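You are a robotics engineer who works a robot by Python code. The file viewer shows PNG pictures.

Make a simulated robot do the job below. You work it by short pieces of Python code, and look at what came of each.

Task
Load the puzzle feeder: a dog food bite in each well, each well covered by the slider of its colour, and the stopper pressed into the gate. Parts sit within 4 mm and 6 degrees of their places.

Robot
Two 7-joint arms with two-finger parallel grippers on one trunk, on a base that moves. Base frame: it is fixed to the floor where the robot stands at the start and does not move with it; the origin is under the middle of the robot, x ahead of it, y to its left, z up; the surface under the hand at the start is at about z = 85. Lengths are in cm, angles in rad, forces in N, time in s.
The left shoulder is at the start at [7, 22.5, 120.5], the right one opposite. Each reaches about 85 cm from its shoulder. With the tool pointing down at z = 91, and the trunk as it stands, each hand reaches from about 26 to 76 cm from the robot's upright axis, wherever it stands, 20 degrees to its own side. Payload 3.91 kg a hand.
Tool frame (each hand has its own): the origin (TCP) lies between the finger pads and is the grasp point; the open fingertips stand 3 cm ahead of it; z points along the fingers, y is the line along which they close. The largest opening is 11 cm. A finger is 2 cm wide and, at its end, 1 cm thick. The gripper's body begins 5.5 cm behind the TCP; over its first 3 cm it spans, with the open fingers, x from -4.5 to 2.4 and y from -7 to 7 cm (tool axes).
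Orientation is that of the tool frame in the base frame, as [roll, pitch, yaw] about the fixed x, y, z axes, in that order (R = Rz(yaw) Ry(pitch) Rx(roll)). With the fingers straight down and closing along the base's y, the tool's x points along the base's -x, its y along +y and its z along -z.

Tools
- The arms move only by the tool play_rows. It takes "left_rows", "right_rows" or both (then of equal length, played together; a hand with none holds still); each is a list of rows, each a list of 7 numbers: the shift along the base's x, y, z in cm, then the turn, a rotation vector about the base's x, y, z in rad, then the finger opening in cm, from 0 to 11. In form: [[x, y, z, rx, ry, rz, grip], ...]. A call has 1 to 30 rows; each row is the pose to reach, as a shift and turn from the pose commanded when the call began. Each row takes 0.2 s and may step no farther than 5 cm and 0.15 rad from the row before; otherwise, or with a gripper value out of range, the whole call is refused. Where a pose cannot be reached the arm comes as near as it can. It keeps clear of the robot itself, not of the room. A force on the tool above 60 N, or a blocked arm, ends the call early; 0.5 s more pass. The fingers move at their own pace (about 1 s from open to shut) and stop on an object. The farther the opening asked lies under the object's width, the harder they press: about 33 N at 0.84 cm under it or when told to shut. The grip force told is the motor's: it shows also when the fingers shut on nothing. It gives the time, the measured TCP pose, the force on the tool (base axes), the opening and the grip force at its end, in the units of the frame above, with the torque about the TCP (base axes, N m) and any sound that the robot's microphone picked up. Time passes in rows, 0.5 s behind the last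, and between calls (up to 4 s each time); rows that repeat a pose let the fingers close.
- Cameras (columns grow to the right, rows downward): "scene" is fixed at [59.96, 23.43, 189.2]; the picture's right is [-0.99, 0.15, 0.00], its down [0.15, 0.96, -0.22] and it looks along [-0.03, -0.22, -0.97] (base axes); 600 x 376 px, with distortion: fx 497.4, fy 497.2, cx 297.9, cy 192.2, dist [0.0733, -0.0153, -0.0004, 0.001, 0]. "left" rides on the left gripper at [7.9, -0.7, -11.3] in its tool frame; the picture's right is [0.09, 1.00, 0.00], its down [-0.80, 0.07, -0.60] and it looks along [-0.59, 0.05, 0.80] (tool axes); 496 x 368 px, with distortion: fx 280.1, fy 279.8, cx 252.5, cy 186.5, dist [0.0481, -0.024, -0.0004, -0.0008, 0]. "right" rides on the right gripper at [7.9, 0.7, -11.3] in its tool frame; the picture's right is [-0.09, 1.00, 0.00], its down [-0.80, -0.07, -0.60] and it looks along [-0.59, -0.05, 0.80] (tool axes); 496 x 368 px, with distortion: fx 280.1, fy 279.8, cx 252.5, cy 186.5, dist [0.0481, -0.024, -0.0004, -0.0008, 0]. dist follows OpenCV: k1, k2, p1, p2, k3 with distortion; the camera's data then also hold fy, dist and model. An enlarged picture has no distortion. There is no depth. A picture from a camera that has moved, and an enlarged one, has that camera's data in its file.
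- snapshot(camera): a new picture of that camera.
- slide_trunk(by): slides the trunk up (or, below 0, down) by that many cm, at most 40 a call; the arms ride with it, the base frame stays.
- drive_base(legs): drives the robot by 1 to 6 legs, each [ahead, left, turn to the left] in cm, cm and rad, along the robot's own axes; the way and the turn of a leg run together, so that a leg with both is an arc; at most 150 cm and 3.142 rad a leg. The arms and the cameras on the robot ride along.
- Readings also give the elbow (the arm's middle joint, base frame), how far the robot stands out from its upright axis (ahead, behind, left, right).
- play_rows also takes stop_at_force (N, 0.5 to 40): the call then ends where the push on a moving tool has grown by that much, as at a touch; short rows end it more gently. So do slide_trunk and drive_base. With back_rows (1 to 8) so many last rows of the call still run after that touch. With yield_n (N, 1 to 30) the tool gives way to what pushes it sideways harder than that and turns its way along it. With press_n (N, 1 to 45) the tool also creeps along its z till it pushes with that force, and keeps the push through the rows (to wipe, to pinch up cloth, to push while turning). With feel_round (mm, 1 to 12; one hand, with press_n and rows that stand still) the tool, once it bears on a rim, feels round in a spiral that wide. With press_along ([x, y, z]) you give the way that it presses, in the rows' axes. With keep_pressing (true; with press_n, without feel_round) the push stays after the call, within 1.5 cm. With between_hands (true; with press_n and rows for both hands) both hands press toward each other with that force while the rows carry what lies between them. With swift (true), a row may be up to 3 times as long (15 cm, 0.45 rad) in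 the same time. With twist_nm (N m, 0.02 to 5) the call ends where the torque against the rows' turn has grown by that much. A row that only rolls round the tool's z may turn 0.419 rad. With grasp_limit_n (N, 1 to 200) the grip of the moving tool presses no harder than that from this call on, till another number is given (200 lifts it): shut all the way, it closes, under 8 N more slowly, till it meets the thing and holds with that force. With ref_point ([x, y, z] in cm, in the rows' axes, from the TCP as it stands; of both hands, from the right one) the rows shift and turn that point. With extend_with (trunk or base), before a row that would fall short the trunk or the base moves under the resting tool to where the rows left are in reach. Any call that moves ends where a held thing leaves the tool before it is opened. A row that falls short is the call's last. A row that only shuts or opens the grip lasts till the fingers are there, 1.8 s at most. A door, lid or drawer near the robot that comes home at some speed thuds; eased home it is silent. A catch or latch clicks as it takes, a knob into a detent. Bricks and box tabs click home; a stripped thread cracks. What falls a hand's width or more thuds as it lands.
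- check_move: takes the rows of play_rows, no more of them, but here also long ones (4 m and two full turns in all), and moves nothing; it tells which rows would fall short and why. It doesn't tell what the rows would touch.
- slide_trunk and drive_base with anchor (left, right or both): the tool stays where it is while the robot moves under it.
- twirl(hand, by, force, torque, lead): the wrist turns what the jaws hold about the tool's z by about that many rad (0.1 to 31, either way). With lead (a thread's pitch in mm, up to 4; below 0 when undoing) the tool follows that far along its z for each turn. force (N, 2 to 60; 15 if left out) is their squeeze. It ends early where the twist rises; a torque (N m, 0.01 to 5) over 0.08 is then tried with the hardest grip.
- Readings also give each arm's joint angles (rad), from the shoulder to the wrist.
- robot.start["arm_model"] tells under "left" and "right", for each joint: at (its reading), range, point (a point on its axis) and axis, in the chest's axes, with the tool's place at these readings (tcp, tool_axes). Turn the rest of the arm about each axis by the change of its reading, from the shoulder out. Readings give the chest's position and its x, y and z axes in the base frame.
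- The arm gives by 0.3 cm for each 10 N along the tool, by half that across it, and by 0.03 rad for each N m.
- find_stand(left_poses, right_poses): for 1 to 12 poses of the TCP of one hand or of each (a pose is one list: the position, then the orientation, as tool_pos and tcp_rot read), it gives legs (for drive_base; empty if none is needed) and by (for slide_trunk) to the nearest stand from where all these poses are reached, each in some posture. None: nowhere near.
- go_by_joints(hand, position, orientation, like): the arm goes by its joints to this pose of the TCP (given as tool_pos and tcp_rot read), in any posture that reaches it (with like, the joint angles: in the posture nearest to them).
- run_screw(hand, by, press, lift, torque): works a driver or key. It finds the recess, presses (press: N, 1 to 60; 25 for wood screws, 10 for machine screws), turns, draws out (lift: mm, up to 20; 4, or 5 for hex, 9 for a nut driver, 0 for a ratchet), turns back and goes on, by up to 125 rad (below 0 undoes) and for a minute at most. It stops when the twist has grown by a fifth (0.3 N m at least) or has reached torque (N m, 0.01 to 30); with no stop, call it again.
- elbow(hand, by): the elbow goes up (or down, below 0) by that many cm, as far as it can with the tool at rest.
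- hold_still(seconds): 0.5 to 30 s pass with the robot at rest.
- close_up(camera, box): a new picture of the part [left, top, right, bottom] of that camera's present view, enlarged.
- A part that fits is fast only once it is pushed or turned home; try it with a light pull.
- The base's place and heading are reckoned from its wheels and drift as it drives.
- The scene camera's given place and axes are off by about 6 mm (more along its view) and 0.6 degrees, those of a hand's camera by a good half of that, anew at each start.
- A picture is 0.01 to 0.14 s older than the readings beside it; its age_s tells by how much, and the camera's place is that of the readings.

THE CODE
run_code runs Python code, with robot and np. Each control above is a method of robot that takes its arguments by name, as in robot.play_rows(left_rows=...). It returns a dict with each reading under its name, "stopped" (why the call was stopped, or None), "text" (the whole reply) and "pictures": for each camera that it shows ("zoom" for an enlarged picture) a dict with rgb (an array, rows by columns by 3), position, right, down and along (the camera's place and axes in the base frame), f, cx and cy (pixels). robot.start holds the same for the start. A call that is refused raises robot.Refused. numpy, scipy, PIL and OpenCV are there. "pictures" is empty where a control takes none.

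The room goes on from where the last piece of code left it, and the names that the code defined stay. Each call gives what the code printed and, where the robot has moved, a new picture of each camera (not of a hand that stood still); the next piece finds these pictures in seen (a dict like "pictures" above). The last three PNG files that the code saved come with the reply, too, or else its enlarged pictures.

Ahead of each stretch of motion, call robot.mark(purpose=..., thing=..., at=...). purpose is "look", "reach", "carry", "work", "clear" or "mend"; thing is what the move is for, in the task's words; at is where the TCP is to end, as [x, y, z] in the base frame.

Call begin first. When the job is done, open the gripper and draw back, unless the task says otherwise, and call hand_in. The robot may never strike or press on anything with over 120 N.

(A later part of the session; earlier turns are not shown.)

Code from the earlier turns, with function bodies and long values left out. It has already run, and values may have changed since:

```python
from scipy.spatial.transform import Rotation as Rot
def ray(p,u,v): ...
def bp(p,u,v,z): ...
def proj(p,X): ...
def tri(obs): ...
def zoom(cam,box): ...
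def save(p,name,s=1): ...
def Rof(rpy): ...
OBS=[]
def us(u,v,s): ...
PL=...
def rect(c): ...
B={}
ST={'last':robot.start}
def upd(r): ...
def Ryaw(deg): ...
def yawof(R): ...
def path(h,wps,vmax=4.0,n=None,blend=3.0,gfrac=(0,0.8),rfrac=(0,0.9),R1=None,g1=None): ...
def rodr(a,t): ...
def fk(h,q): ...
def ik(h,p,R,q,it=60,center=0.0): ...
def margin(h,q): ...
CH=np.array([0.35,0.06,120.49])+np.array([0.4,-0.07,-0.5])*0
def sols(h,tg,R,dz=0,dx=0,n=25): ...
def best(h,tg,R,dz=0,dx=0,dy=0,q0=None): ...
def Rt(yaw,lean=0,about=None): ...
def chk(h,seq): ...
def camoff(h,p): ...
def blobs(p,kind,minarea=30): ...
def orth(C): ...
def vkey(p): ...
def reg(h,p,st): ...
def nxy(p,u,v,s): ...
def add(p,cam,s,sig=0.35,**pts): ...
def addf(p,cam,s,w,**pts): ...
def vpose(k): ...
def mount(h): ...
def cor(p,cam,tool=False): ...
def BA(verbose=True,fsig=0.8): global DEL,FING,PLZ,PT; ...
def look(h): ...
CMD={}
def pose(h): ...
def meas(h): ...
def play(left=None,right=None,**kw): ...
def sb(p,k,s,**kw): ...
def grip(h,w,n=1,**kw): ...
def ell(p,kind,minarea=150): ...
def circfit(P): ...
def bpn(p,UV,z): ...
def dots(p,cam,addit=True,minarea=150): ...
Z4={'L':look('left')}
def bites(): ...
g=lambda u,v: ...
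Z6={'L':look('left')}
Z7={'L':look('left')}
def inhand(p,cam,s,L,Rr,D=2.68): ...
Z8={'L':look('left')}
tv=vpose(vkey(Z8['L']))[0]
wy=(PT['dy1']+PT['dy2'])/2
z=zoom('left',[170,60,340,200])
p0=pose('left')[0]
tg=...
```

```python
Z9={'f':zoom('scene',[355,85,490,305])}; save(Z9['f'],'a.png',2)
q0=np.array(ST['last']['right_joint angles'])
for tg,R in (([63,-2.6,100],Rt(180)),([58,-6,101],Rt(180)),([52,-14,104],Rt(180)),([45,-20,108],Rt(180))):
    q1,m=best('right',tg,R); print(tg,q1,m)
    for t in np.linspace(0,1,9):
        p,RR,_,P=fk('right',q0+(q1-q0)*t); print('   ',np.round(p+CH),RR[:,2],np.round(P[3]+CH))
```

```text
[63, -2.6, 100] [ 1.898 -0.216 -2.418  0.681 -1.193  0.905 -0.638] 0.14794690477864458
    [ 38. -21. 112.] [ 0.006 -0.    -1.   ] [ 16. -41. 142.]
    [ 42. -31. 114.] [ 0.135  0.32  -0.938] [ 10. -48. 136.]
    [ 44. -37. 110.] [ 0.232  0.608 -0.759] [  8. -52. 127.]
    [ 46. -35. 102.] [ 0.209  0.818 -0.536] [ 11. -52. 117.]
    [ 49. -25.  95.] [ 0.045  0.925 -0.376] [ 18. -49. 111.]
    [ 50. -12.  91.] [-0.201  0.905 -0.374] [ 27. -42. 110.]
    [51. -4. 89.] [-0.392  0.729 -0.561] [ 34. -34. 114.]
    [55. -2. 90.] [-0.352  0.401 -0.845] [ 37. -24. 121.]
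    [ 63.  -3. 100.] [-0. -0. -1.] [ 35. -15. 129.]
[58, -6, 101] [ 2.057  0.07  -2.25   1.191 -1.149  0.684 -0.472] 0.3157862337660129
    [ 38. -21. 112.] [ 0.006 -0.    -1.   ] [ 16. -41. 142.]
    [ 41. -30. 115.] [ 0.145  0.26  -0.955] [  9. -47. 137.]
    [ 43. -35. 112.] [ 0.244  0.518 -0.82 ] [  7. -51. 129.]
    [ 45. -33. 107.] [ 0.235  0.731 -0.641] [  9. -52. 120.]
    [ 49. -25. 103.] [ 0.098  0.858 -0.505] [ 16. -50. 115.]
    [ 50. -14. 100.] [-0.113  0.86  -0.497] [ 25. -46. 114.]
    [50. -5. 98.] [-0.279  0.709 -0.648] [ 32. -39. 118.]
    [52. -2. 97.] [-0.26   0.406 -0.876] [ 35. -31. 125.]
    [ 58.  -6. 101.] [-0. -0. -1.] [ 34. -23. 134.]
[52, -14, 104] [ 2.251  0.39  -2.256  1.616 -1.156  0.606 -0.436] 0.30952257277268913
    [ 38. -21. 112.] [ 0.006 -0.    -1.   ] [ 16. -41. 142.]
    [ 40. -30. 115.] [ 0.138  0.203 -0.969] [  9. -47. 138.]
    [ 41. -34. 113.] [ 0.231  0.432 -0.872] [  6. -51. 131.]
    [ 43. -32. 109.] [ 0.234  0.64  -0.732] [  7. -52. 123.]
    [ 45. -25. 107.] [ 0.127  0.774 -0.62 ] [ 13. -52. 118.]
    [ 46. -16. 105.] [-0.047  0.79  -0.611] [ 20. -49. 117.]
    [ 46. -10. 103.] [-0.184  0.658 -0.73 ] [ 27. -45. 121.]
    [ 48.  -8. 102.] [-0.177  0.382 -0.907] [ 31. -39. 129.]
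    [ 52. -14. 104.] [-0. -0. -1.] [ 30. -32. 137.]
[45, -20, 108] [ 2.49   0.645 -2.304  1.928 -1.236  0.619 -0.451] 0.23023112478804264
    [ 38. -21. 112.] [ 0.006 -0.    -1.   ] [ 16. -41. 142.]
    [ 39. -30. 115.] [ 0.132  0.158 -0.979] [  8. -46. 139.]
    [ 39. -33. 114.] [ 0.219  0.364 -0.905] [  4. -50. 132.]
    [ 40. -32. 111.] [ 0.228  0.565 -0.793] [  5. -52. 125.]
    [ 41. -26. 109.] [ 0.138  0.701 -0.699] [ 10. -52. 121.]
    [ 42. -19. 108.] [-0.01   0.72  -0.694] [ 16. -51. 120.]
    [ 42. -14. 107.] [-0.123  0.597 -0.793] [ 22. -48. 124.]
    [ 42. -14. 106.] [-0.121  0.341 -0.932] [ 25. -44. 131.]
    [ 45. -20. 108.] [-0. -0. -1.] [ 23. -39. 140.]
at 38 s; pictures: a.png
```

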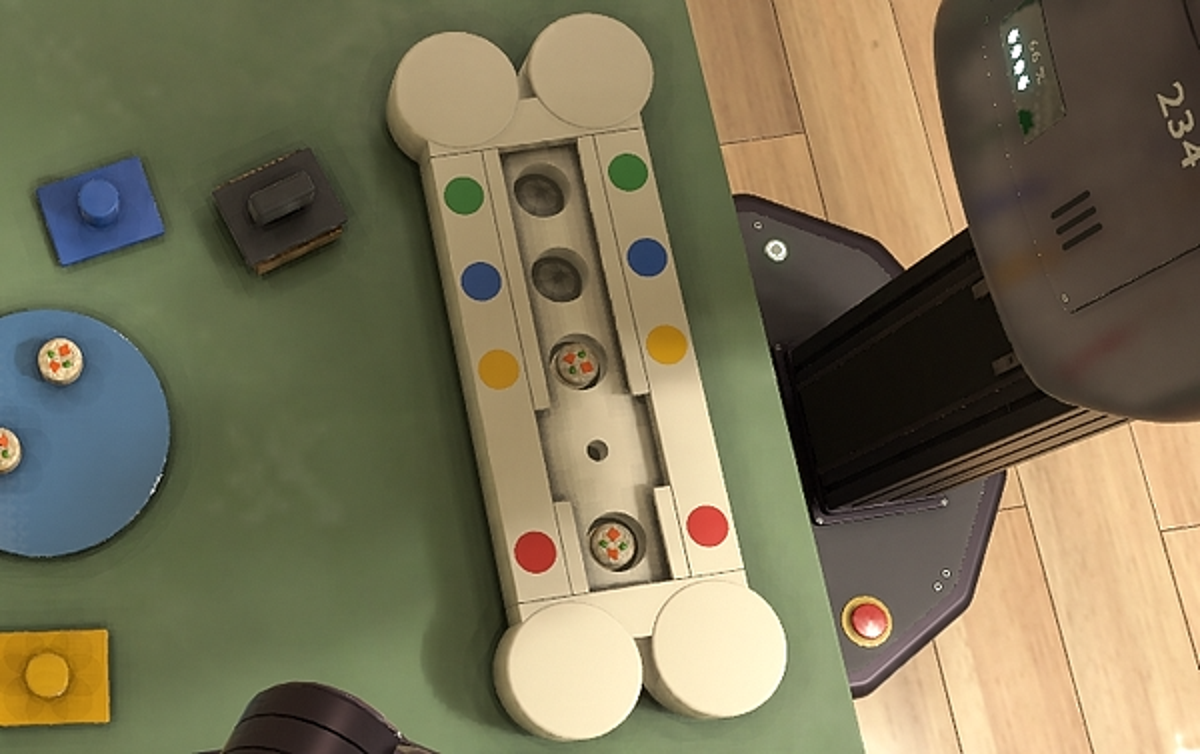

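```python
tg=[55,-10,104]; q1,m=best('right',tg,Rt(180)); print(q1,m)
robot.mark(purpose='reach',thing='dog food bite',at=[63,-2.6,89.3])
r=upd(robot.go_by_joints(hand='right',position=tg,orientation=[float(x) for x in Rot.from_matrix(Rt(180)).as_euler('xyz')],like=[float(x) for x in q1]))
print(r['text']); CMD.pop('right',None)
Z10={'R':look('right')}; save(Z10['R'],'a.png',2)
```

```text
[ 2.19   0.229 -2.251  1.423 -1.149  0.671 -0.443] 0.31416042807545663
t: 43.9
left_tool_pos: [57.96, 27.95, 99.02]
left_tcp_rot: [3.139, -0.003, -0.004]
left_ft_force: [-0.4, 0.4, -1.1]
left_torque: [0.03, 0.01, 0.06]
left_grip_width: 5.12
left_grip_force: 0.1
left_joint angles: [2.084, 0.583, -2.302, 1.353, -1.232, 0.499, -0.873]
left_elbow: [30.38, 37.91, 131.89]
right_tool_pos: [55.06, -10.04, 104.0]
right_tcp_rot: [3.14, 0.001, 0.001]
right_ft_force: [-0.3, -0.4, 0.7]
right_torque: [-0.01, 0.01, -0.01]
right_grip_width: 11.0
right_grip_force: 0.0
right_joint angles: [2.183, 0.253, -2.208, 1.442, -1.194, 0.641, -0.452]
right_elbow: [31.55, -28.93, 136.47]
trunk travel left (down, up): [-70.0, 24.0]
robot x, y, heading: [-0.31, 0.0, -0.002]
stands out: [68.2, 26.5, 45.9, 36.2]
chest position: [0.63, 0.09, 120.52]
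chest axes: [[1.0, 0.0, -0.005], [0.0, 1.0, -0.0008], [0.005, 0.0008, 1.0]]
at 44 s; pictures: scene, right, a.png
```

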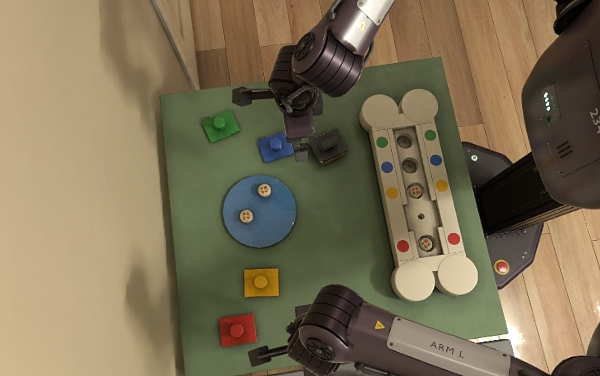

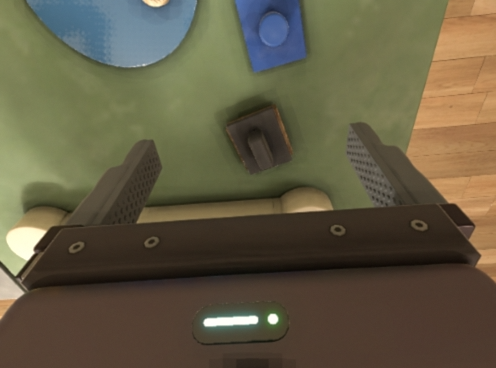

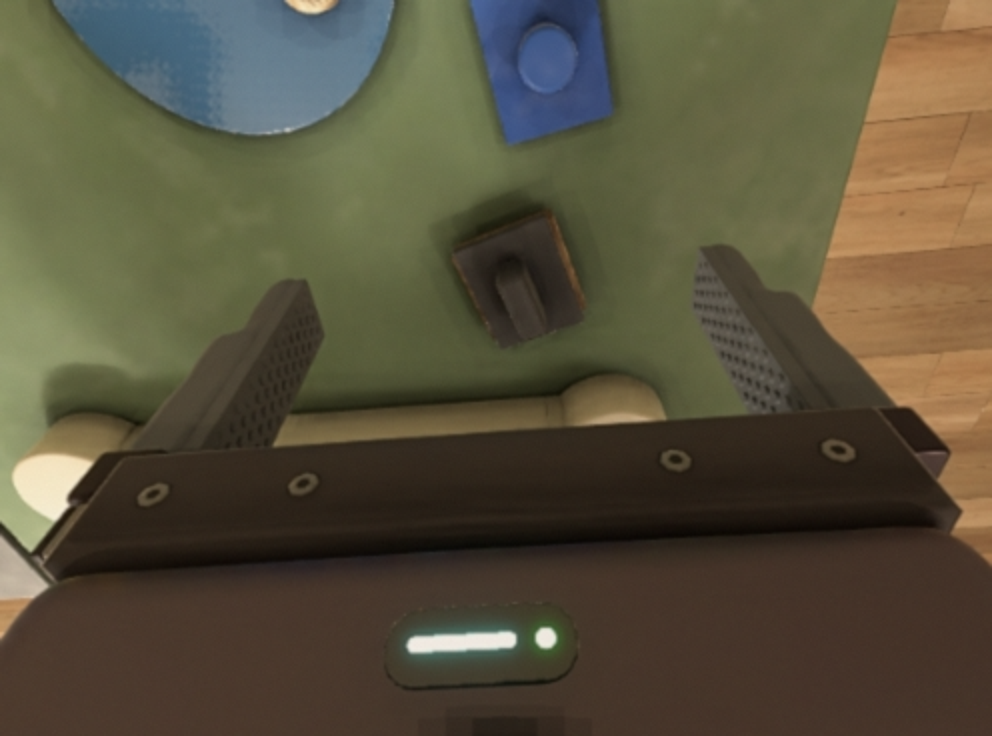

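```python
Z10['s']=zoom('right',[210,92,310,182]); save(Z10['s'],'a.png',2.2)
Z10['b']=zoom('right',[215,0,325,82]); save(Z10['b'],'b.png',2)
CMD['right']=(np.array([55,-10,104.]),Rt(180))
for lean in (12,16):
  Lb=Rt(180,lean); 
  seq=[([63,-2.6,94],Rt(180)),([63,-2.6,89.3],Rt(180)),([63,-2.6,95],Rt(180)),([31.6,-8.7,95.5],Rt(180)),([31.6,-8.7,91],Rt(180)),([31.6,-8.7,95.5],Rt(180)),
  ([67,2.4,95],Lb),([67.45-2.6*Lb[0,2],2.4,89.3],Lb),([67,2.4,95],Lb),([31,-3.1,95.5],Lb),([31,-3.1,91],Lb),([31,-3.1,95.5],Lb),
  ([70.2,-19,95],Rt(196,lean,16)),([70.2,-19,88.8],Rt(196,lean,16)),([70.2,-19,95],Rt(196,lean,16)),([31,8,95],Lb),([31,8,91.4],Lb),([31,-8.8,91.4],Lb),([31,-8.8,95.5],Lb),
  ([59.2,-12.4,95],Rt(190)),([59.2,-12.4,88.8],Rt(190)),([31.6,8,95],Rt(180)),([31.6,8,91.4],Rt(180)),([31.6,-3.2,91.4],Rt(180))]
  chk('right',seq[:19])
```

```text
every row is in reach
every row is in reach
at 44 s; pictures: scene, a.png, b.png
```

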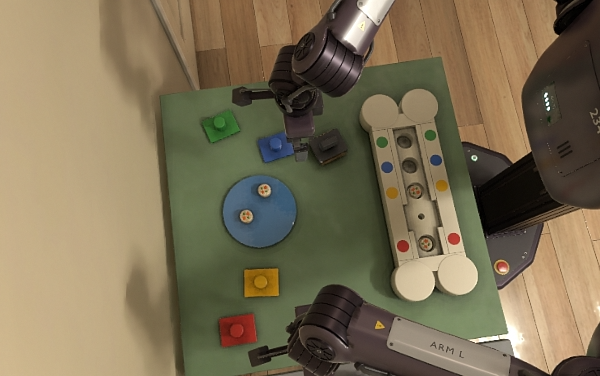

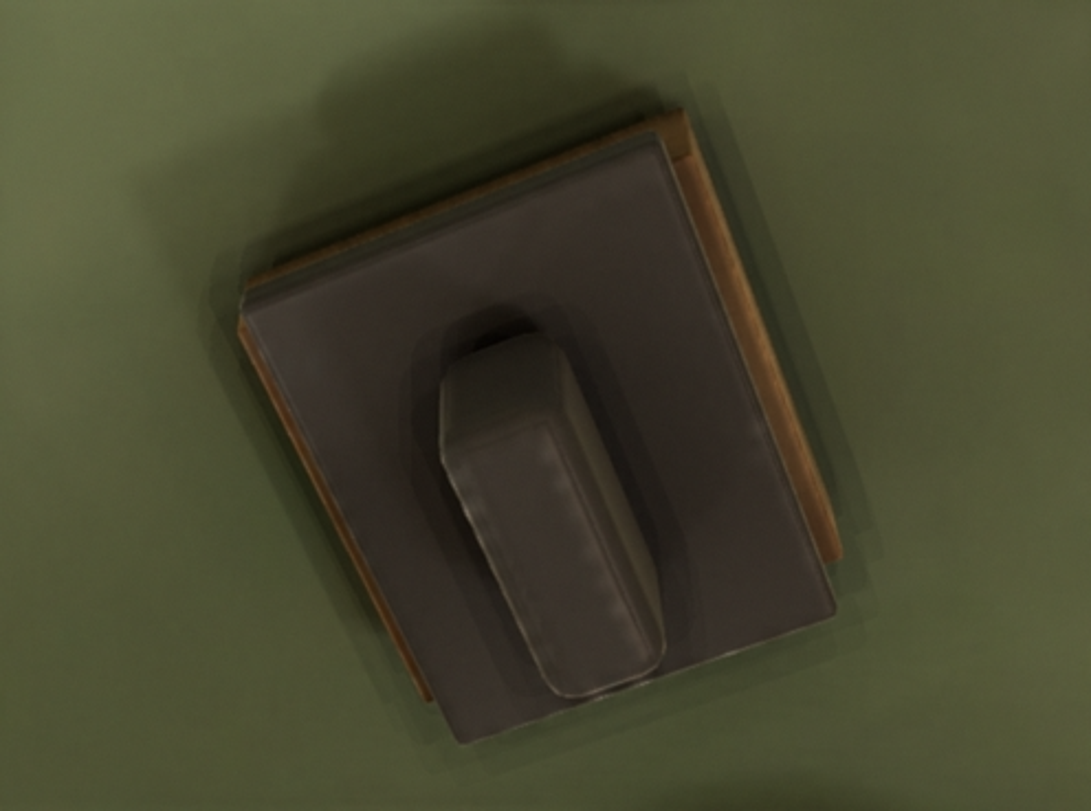

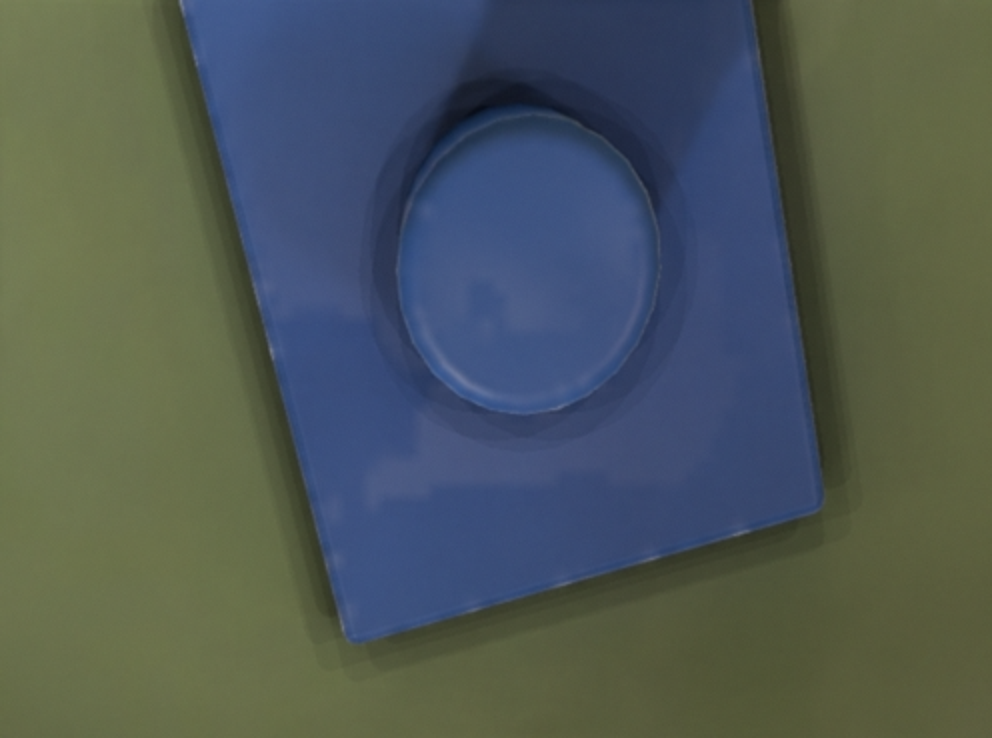

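```python
add(Z10['s'],'right',2.2,s_c=(240,312),s_d=(661,146),s_a=(838,613),s_b=(460,746))
add(Z10['b'],'right',2,b_b=(348,645),b_a=(826,510),b_k=(529,263))
BA(); bites()
b=B['b1']
rows=path('right',[[b[0],b[1],97],[b[0],b[1],92.5]],R1=Rt(180),g1=4.6,gfrac=(0,0.6),blend=3.5,vmax=3.2)
r=play(right=rows)
Z11={'R':look('right')}; Z11['b']=zoom('right',[110,10,340,180]); save(Z11['b'],'a.png',2.2); print(sb(Z11['b'],'carrot',2.2))
```

```text
scene [ 0.023 -0.05  -0.173] [10.919  2.318 -2.054] sd [0.323 0.334 0.178] [3.184 3.054 1.482]
left [-0.321  0.168 -0.499] [-2.167  8.439  1.403] sd [0.04  0.073 0.107] [2.337 2.007 1.549]
right [ 0.024  0.151 -0.155] [3.97  3.958 1.991] sd [0.057 0.081 0.109] [2.983 2.53  2.312]
finger [0.95  0.051 3.088] {'slider': (85.28, 0.16), 'knob': (87.52, 0.16), 'dots': (88.81, 0.13), 'stop': (86.89, 0.14), 'carrot': (87.16, 0.14)}
rms 0.39370867316140695 finger rms 0.29521926431849493 last views [array([-0., -0., -0.]), array([-0.,  0.,  0.]), array([ 0.027,  0.014, -0.02 ])]
b1 [62.965 -2.578 86.665]
b2 [61.742  1.904 86.665]
b3 [67.445  2.437 86.665]
b4 [62.461  6.419 86.665]
t 46.4 stopped None
right [63.1, -2.49, 92.67] yaw 179.89 z [-0.001  0.004 -1.   ] F [0.4, -0.7, 0.5] T [0.01, -0.01, -0.01] w 4.59 0.2 q [1.77, -0.161, -2.33, 0.73, -1.129, 0.705, -0.592]
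["right joints allow a turn about the tool's z of: [4.014, -2.618]"]
  meas-cmd [0.135 0.088 0.17 ] [ 3.594  0.996 -2.002]
[(171.5, 221.2, 616), (257.4, 290.3, 448), (634.2, 548.6, 366), (704.6, 592.6, 394)]
at 46 s; pictures: scene, right, a.png
```

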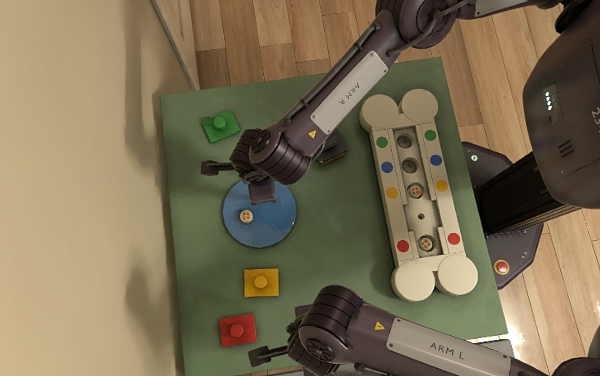

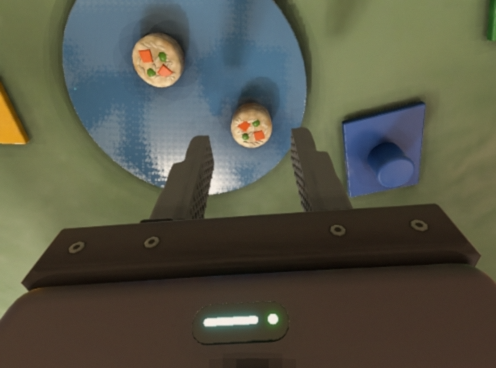

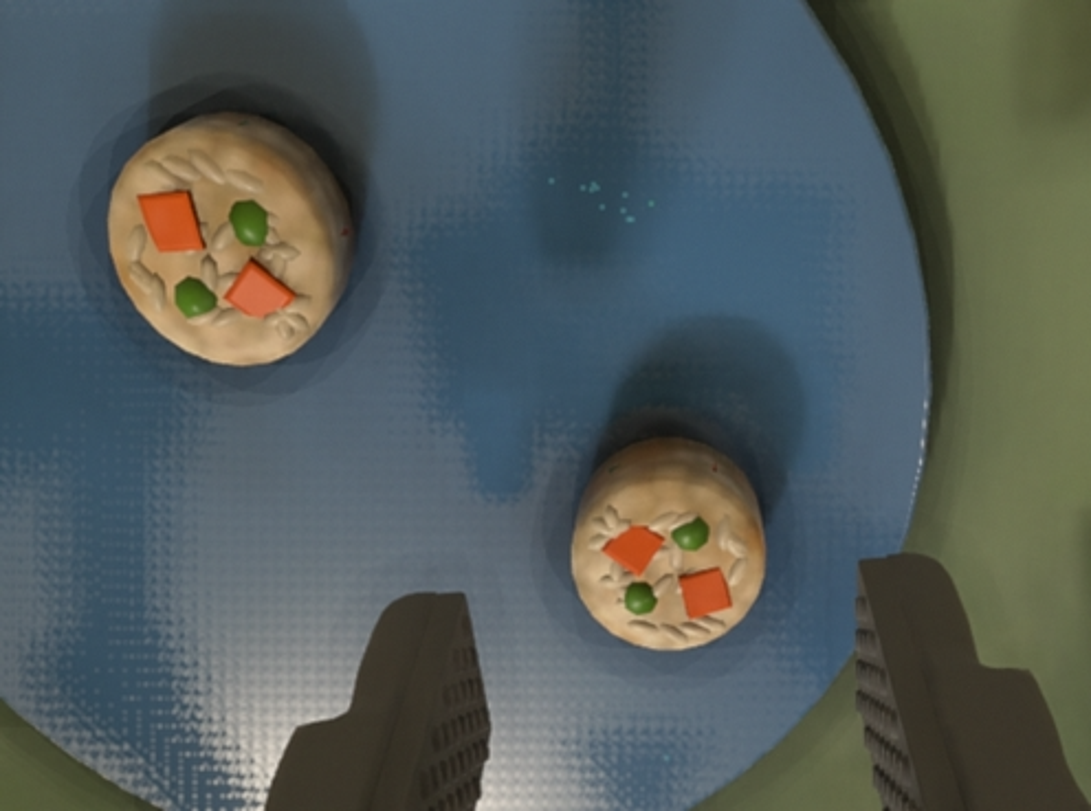

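```python
add(Z11['b'],'right',2.2,c3b=(171,221),c3a=(258,289.5),c1b=(634,549),c1a=(705,592.5))
addf(Z11['b'],'right',2.2,4.6,pm=(464,593),mm=(491,724),pp=(859,561))
BA(); bites(); tv=vpose(vkey(Z11['R']))[0]; print(tv)
b=B['b1']; print(bp(cor(Z11['b'],'right'),*us(669.5,571,2.2),PLZ['carrot']))
r=play(right=path('right',[[b[0]-0.04,b[1]-0.03,89.25]],n=5,g1=4.2))
Z12={'R':look('right')}; Z12['b']=zoom('right',[170,90,330,215]); save(Z12['b'],'a.png',1.6); print(sb(Z12['b'],'carrot',1.6))
```

```text
scene [-0.019 -0.051 -0.19 ] [10.768  2.636 -2.541] sd [0.321 0.333 0.176] [3.179 3.034 1.454]
left [-0.332  0.173 -0.502] [-2.083  9.031  1.294] sd [0.04  0.072 0.103] [2.318 1.971 1.499]
right [ 0.02   0.161 -0.123] [4.176 4.451 1.387] sd [0.05  0.078 0.106] [2.949 2.412 2.081]
finger [0.945 0.047 3.086] {'slider': (85.27, 0.16), 'knob': (87.52, 0.16), 'dots': (88.8, 0.13), 'stop': (86.88, 0.14), 'carrot': (87.2, 0.13)}
rms 0.3943553443981475 finger rms 0.3440604538966866 last views [array([-0.,  0.,  0.]), array([ 0.049,  0.025, -0.022]), array([-0.069, -0.069, -0.023])]
b1 [62.977 -2.553 86.696]
b2 [61.752  1.927 86.696]
b3 [67.453  2.463 86.696]
b4 [62.469  6.441 86.696]
[63.046 -2.545 92.565]
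[62.991 -2.557 87.196]
t 48.0 stopped None
right [62.89, -2.56, 89.19] yaw 180.00 z [-0.006  0.001 -1.   ] F [-0.7, 0.0, 0.1] T [0.0, -0.05, -0.03] w 4.23 0.1 q [1.696, -0.183, -2.361, 0.675, -1.089, 0.695, -0.586]
["right joints allow a turn about the tool's z of: [2.618, -2.618]"]
  meas-cmd [-0.047  0.023 -0.06 ] [ 0.593  6.    -0.002]
[(359.9, 281.9, 918), (441.4, 329.7, 951)]
at 48 s; pictures: scene, right, a.png
```

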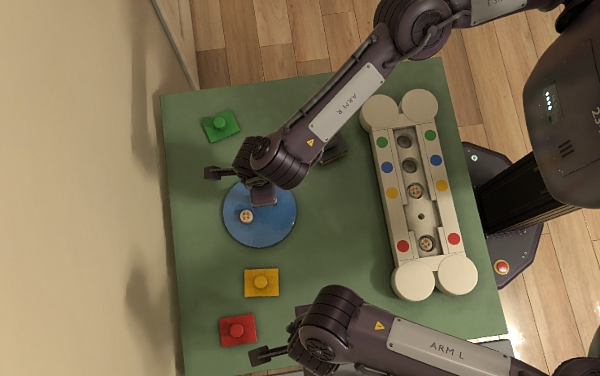

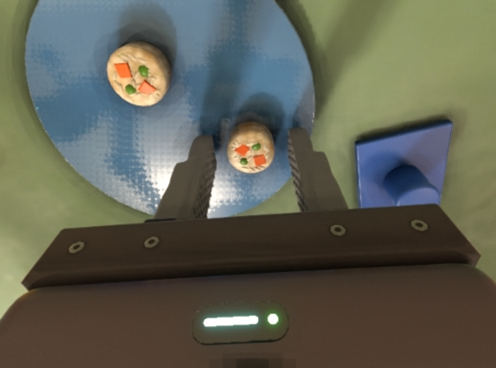

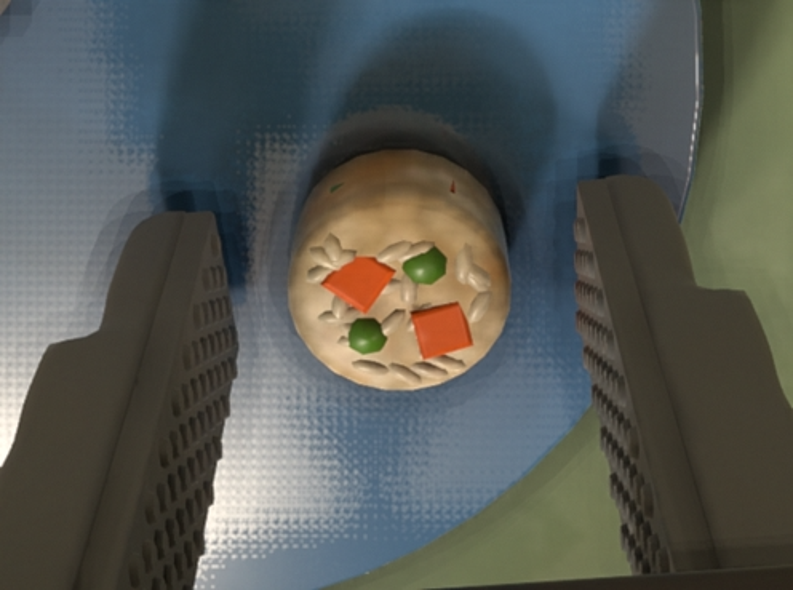

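```python
Z12['a']=zoom('right',[95,30,185,115]); c=sb(Z12['a'],'carrot',1); print(c)
add(Z12['b'],'right',1.6,c1b=(359.9,281.9),c1a=(441.4,329.7))
if len(c)==2: add(Z12['a'],'right',1,c3b=c[0][:2],c3a=c[1][:2])
r=grip('right',0,grasp_limit_n=6)
assert 2.4<r['right_grip_width']<2.8
robot.mark(purpose='carry',thing='dog food bite to the green well',at=[31.55,-8.7,91.1])
p0=pose('right')[0]
r=play(right=path('right',[[p0[0],p0[1],95.8],[31.6,-8.68,95.8],[31.6,-8.68,93.6]],blend=3.5,vmax=3.6))
Z13={'R':look('right')}; Z13['w']=zoom('right',[110,40,380,220]); save(Z13['w'],'a.png',2.2)
dots(Z13['R'],'right')
```

```text
[(175.1, 175.0, 3571), (272.4, 244.0, 1165)]
t 50.4 stopped None
right [62.93, -2.57, 89.21] yaw -179.77 z [-0.004  0.004 -1.   ] F [0.5, -1.0, -0.6] T [0.01, -0.01, -0.01] w 2.6 8.4 q [1.696, -0.182, -2.36, 0.675, -1.089, 0.693, -0.59]
["right joints allow a turn about the tool's z of: [2.618, -2.618]"]
  meas-cmd [-0.007  0.013 -0.04 ] [3.585 4.007 3.993]
t 54.8 stopped None
right [31.78, -8.64, 93.63] yaw -179.71 z [-0.001  0.001 -1.   ] F [0.3, 0.1, -0.4] T [-0.01, 0.04, 0.02] w 2.58 8.5 q [1.946, 0.511, -1.972, 2.316, -1.196, 0.098, 0.183]
["right joints allow a turn about the tool's z of: [2.793, -3.316]"]
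  meas-cmd [0.18 0.04 0.03] [0.59  1.001 5.   ]
right dg1 [36.804 -8.668] r 1.145 e 0.013
right db1 [36.797 -3.044] r 1.156 e 0.016
right dy1 [36.79   2.586] r 1.233 e 0.015
at 55 s; pictures: scene, right, a.png
```

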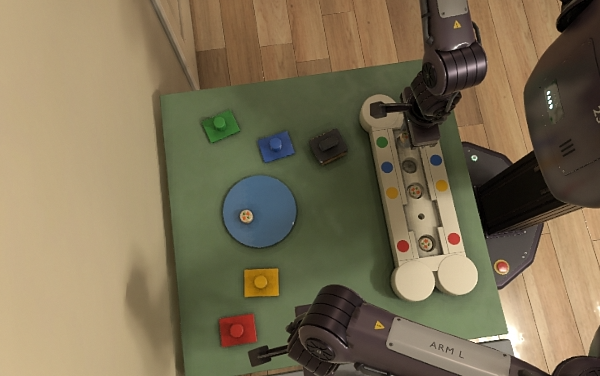

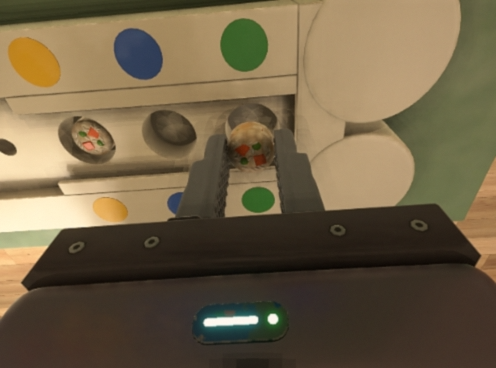

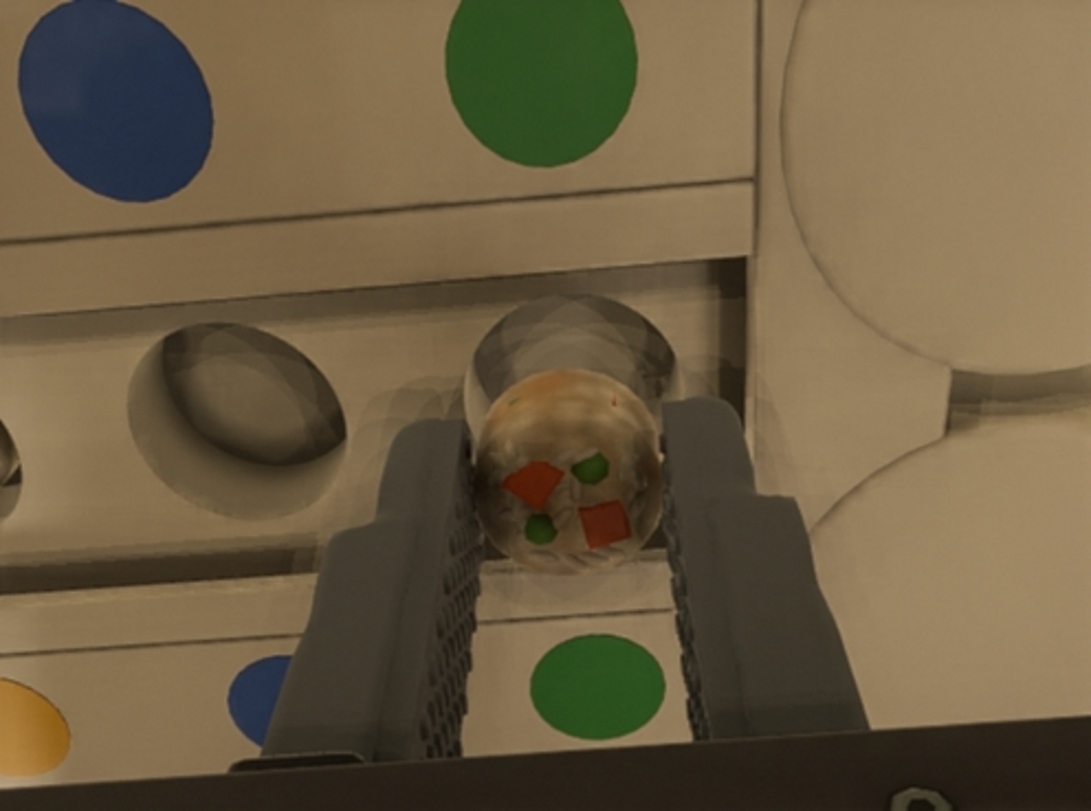

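```python
OBS[:]=[o for o in OBS if not (o['n']=='c3a' and o.get('v')==vkey(Z12['a']))]
def ctr(p,cam,s,pts,z=None):
    q=cor(p,cam); z=PLZ['dots'] if z is None else z
    ce,r,e=circfit(bpn(q,[us(u,v,s) for u,v in pts],z)[:,:2]); uv=proj(q,[ce[0],ce[1],z])[0]; print(ce,r,e); return uv
add(Z13['w'],'right',1,dg2=ctr(Z13['w'],'right',2.2,[(530,688),(665,684),(598,634),(597,739)]))
Z13['l']=zoom('right',[0,80,200,228]); save(Z13['l'],'a.png',2)
BA()
for n in PT:
    if n[0] in 'd' or n=='sock': print(n,PT[n])
tv=vpose(vkey(Z13['R']))[0]; print(tv)
print('inhand',bp(cor(Z13['w'],'right',True),*us((533+604)/2,(483+524)/2,2.2),89.2-PLZ['carrot']))
w=(PT['dg1']+PT['dg2'])/2
tg=np.array([w[0]+0.03,w[1]+0.06,PT['sock'][2]+3.35]); tg=tg+(pose('right')[0]-tv)*0.5; print(tg)
r=play(right=path('right',[tg],n=4),stop_at_force=6)
Z14={'R':look('right')}; Z14['w']=zoom('right',[170,60,340,200]); save(Z14['w'],'b.png',1.6)
```

```text
[26.356 -8.689] 1.239960589008731 0.00022366963967543474
scene [ 0.017 -0.044 -0.147] [10.809  2.297 -2.488] sd [0.316 0.332 0.17 ] [3.171 2.985 1.385]
left [-0.337  0.166 -0.509] [-2.568  9.275  1.179] sd [0.039 0.071 0.101] [2.204 1.907 1.425]
right [ 0.018  0.158 -0.128] [3.871 4.562 2.432] sd [0.044 0.076 0.102] [2.766 2.124 1.745]
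finger [0.945 0.048 3.084] {'slider': (85.31, 0.15), 'knob': (87.56, 0.16), 'dots': (88.84, 0.12), 'stop': (86.91, 0.14), 'carrot': (87.19, 0.13)}
rms 0.38703118225378724 finger rms 0.34384673421061773 last views [array([-0.08 , -0.059, -0.041]), array([ 0.043, -0.008,  0.058]), array([-0.045, -0.043, -0.034])]
db1 [36.77  -3.128 88.849]
db2 [26.361 -3.141 88.84 ]
dg1 [36.769 -8.724 88.842]
dg2 [26.358 -8.727 88.834]
dr1 [36.772 13.653 88.842]
dr2 [26.348 13.635 88.843]
dy1 [36.772  2.467 88.848]
dy2 [26.384  2.467 88.843]
sock [31.603  8.059 87.795]
[31.745 -8.673 93.574]
inhand [0.09  0.    2.008]
[31.521 -8.669 91.159]
t 56.3 stopped None
right [31.45, -8.67, 91.19] yaw -179.83 z [-0.004  0.003 -1.   ] F [-0.1, 0.0, 0.0] T [-0.01, 0.04, 0.01] w 2.58 8.4 q [1.908, 0.485, -2.03, 2.295, -1.154, 0.033, 0.173]
["right joints allow a turn about the tool's z of: [2.793, -3.316]"]
  meas-cmd [-0.071 -0.001  0.031] [2.587 4.004 2.995]
at 56 s; pictures: scene, right, a.png, b.png
```

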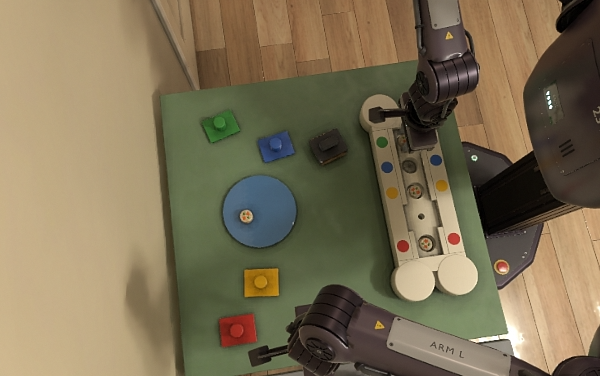

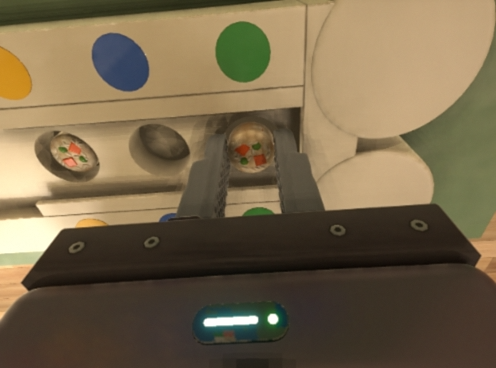

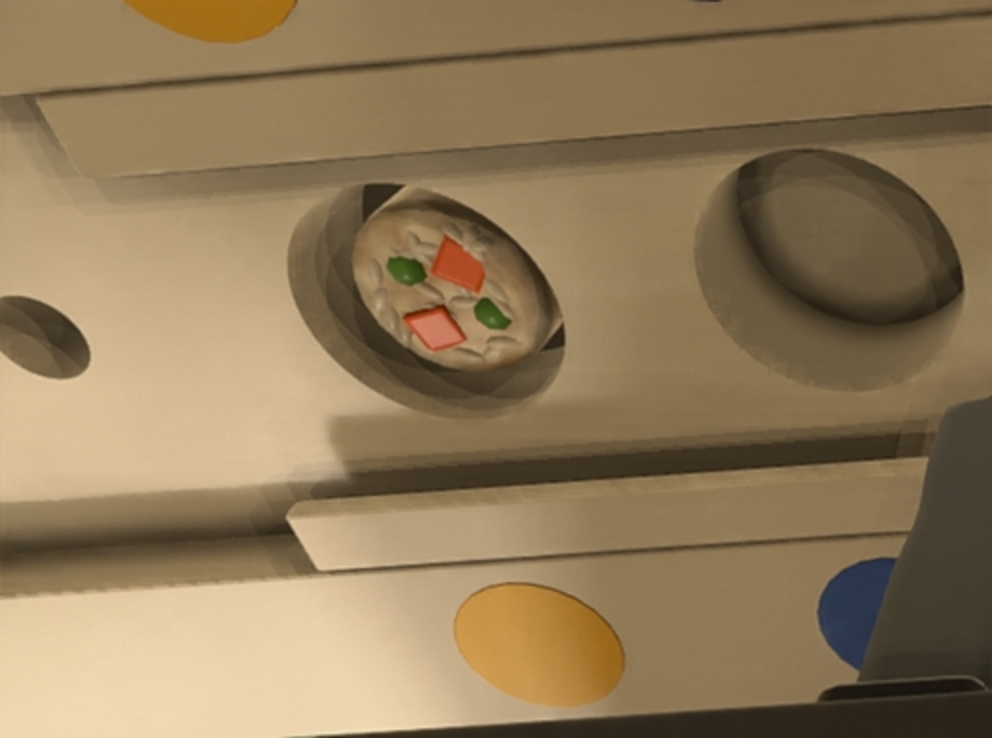

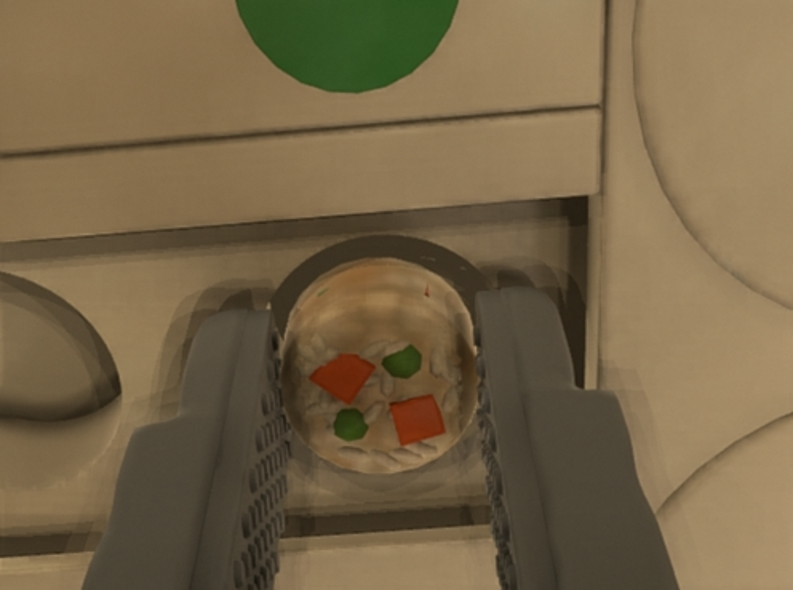

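```python
add(Z13['l'],'right',1,dy2=ctr(Z13['l'],'right',2,[(454,632),(625,657),(520,582),(560,706)]))
add(Z13['l'],'right',2,sock=(39,337))
dots(Z14['R'],'right')
robot.mark(purpose='clear',thing='dog food bite in the green well',at=[31.5,-8.7,91.2])
r=grip('right',3.25)
look('right'); z=zoom('right',[170,60,340,200]); save(z,'a.png',1.2)
Lb=Rt(180,16); b=B['b3']; g=np.array([b[0],b[1],86.7])-2.63*Lb[:,2]; print(g)
robot.mark(purpose='reach',thing='dog food bite',at=[float(x) for x in g])
p0=pose('right')[0]
r=play(right=path('right',[[p0[0],p0[1],95.8],g+[-0.8,0,6.5],g+[-0.2,0,2.8]],R1=Lb,g1=4.4,rfrac=(0.2,0.8),gfrac=(0.25,0.6),blend=3.5,vmax=3.5))
Z15={'R':look('right')}; Z15['b']=zoom('right',[170,50,330,180]); save(Z15['b'],'b.png',1.6); print(sb(Z15['b'],'carrot',1.6))
```

```text
[26.351  2.46 ] 1.252850872615852 0.00033234456480800797
right dg1 [36.659 -8.761] r 1.156 e 0.012
right db1 [36.66  -3.172] r 1.158 e 0.016
t 56.8 stopped None
right [31.55, -8.76, 90.98] yaw -179.83 z [-0.006  0.001 -1.   ] F [0.2, -0.6, 0.6] T [0.02, 0.0, -0.03] w 3.31 0.1 q [1.906, 0.485, -2.03, 2.293, -1.154, 0.031, 0.173]
["right joints allow a turn about the tool's z of: [2.793, -3.316]"]
  meas-cmd [ 0.029 -0.091 -0.179] [0.584 6.001 2.998]
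[66.729  2.463 89.228]
t 62.6 stopped None
right [66.47, 2.33, 92.01] yaw -179.94 z [ 0.278  0.001 -0.961] F [0.2, 0.1, 0.6] T [0.02, 0.04, 0.01] w 4.4 0.1 q [1.728, -0.201, -2.215, 0.737, -1.033, 0.349, -0.496]
["right joints allow a turn about the tool's z of: [5.76, -2.793]"]
  meas-cmd [-0.059 -0.133 -0.018] [ 0.571 -2.747  1.164]
[(369.9, 371.5, 773), (431.2, 427.0, 644)]
at 63 s; pictures: scene, right, a.png, b.png
```

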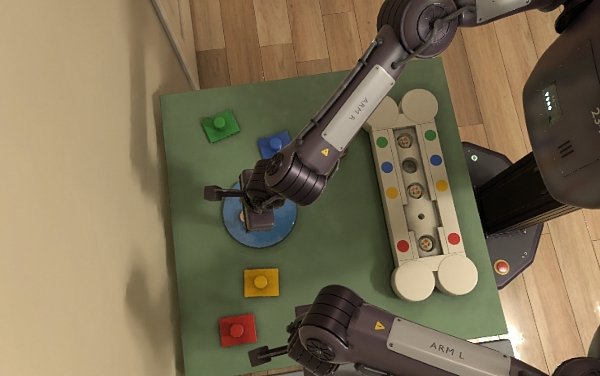

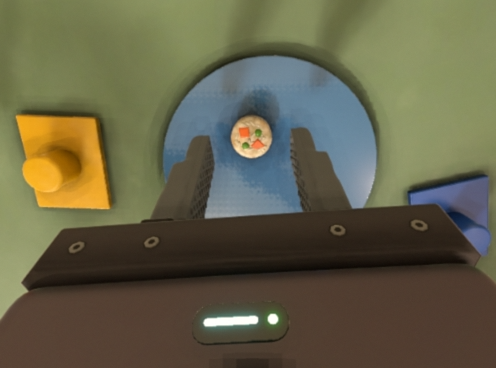

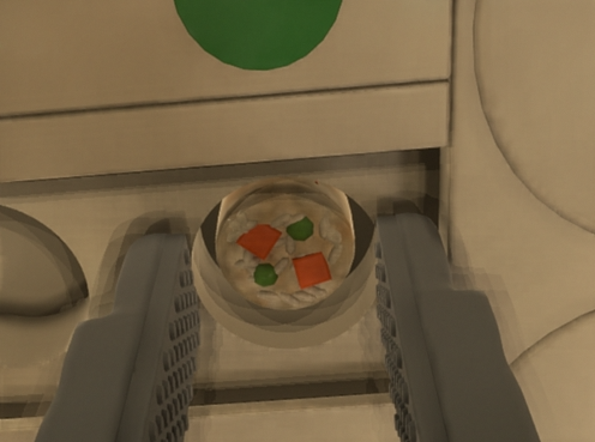

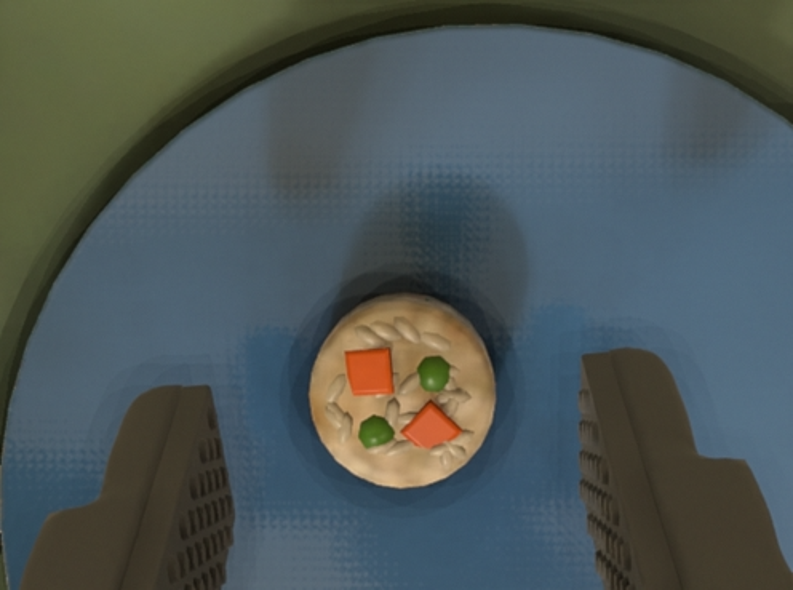

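```python
add(Z15['b'],'right',1.6,c3b=(369.9,371.5),c3a=(431.2,426))
Z15['y']=zoom('right',[0,100,150,220]); save(Z15['y'],'a.png',2)
BA(); bites(); print(vpose(vkey(Z15['R']))[0])
b=B['b3']; g=np.array([b[0],b[1]+0.03,86.75])-2.63*Lb[:,2]; print(g)
r=play(right=path('right',[g],n=5),stop_at_force=5)
Z16={'R':look('right')}; Z16['b']=zoom('right',[170,90,330,215]); save(Z16['b'],'b.png',1.6); print(sb(Z16['b'],'carrot',1.6))
```

```text
scene [-0.01  -0.079 -0.209] [10.565  2.53  -2.389] sd [0.315 0.332 0.159] [3.17  2.973 1.335]
left [-0.337  0.164 -0.521] [-2.903  9.266  1.381] sd [0.038 0.069 0.095] [2.168 1.838 1.39 ]
right [ 0.027  0.163 -0.149] [4.074 3.835 2.701] sd [0.041 0.072 0.095] [2.585 1.987 1.623]
finger [0.946 0.052 3.083] {'slider': (85.3, 0.14), 'knob': (87.55, 0.15), 'dots': (88.85, 0.11), 'stop': (86.91, 0.13), 'carrot': (87.2, 0.12)}
rms 0.3860473625533909 finger rms 0.33116566527322994 last views [array([0.085, 0.031, 0.004]), array([ 0.,  0., -0.]), array([-0.009,  0.045,  0.008])]
b1 [62.979 -2.561 86.699]
b2 [61.754  1.92  86.699]
b3 [67.457  2.455 86.699]
b4 [62.472  6.435 86.699]
[66.475  2.379 92.017]
[66.732  2.485 89.278]
t 64.2 stopped None
right [66.66, 2.43, 89.33] yaw -179.83 z [ 0.279  0.    -0.96 ] F [0.0, 0.0, -0.3] T [-0.01, -0.01, 0.02] w 4.39 0.0 q [1.665, -0.223, -2.243, 0.682, -0.998, 0.337, -0.501]
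["right joints allow a turn about the tool's z of: [5.76, -2.793]"]
  meas-cmd [-0.072 -0.055  0.052] [-0.564 -3.748  2.836]
[(358.5, 252.1, 1115), (431.9, 317.7, 817)]
at 64 s; pictures: scene, right, a.png, b.png
```

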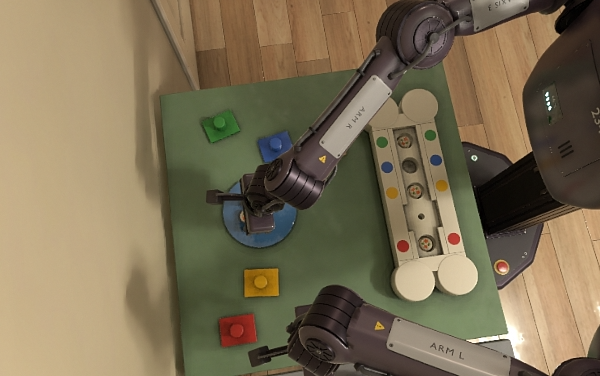

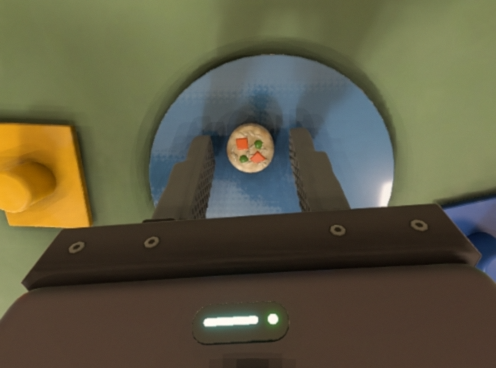

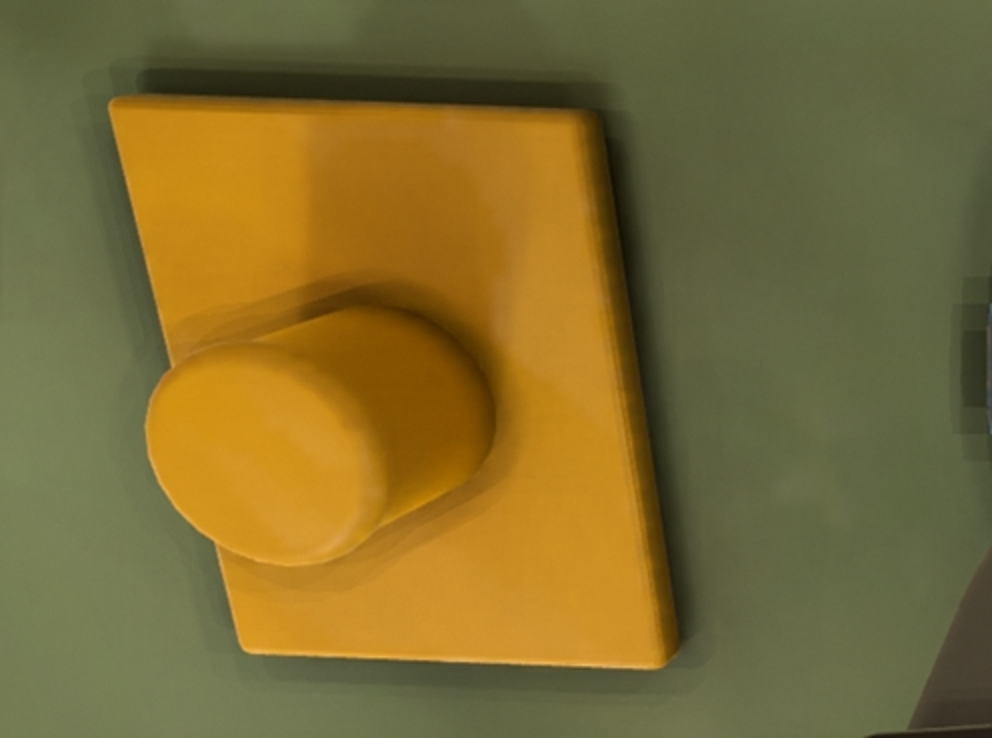

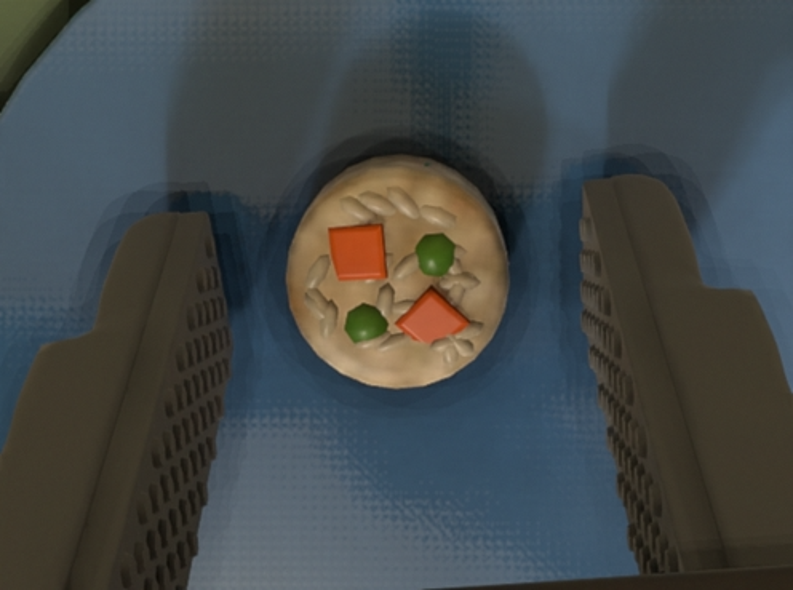

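```python
add(Z16['b'],'right',1.6,c3b=(358.5,252.5),c3a=(432,317))
add(Z15['y'],'right',2,y_c=(108,102),y_b=(241,654),y_a=(664,669),y_d=(587,114))
r=grip('right',0,grasp_limit_n=6)
assert 2.4<r['right_grip_width']<2.8
robot.mark(purpose='carry',thing='dog food bite to the blue well',at=[30.8,-3.13,91.3])
p0=pose('right')[0]
r=play(right=path('right',[p0+[-0.5,0,6.5],[30.85,-3.13,95.8],[30.85,-3.13,93.6]],blend=3.5,vmax=3.6))
Z17={'R':look('right')}; Z17['w']=zoom('right',[110,40,380,220]); save(Z17['w'],'a.png',2.2)
dots(Z17['R'],'right')
```

```text
t 66.2 stopped None
right [66.71, 2.42, 89.32] yaw -180.00 z [ 0.272  0.001 -0.962] F [0.5, -0.6, -0.5] T [-0.01, -0.02, 0.0] w 2.64 4.5 q [1.66, -0.232, -2.248, 0.661, -1.004, 0.351, -0.506]
["right joints allow a turn about the tool's z of: [5.76, -2.793]"]
  meas-cmd [-0.022 -0.065  0.042] [0.57  4.253 0.162]
t 70.9 stopped None
right [30.86, -3.18, 93.58] yaw 179.89 z [ 0.272 -0.002 -0.962] F [-0.3, 0.2, 0.4] T [0.04, -0.02, 0.02] w 2.64 4.9 q [2.018, 0.159, -1.955, 2.358, -1.201, -0.129, 0.574]
["right joints allow a turn about the tool's z of: [2.443, -3.665]"]
  meas-cmd [ 0.01 -0.05 -0.02] [-1.528  4.254 -2.436]
right dg1 [36.78  -8.721] r 1.142 e 0.016
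right db1 [36.793 -3.11 ] r 1.160 e 0.015
right dy1 [36.799  2.499] r 1.224 e 0.017
right dr2 [26.407 13.729] r 1.193 e 0.023
at 71 s; pictures: scene, right, a.png
```

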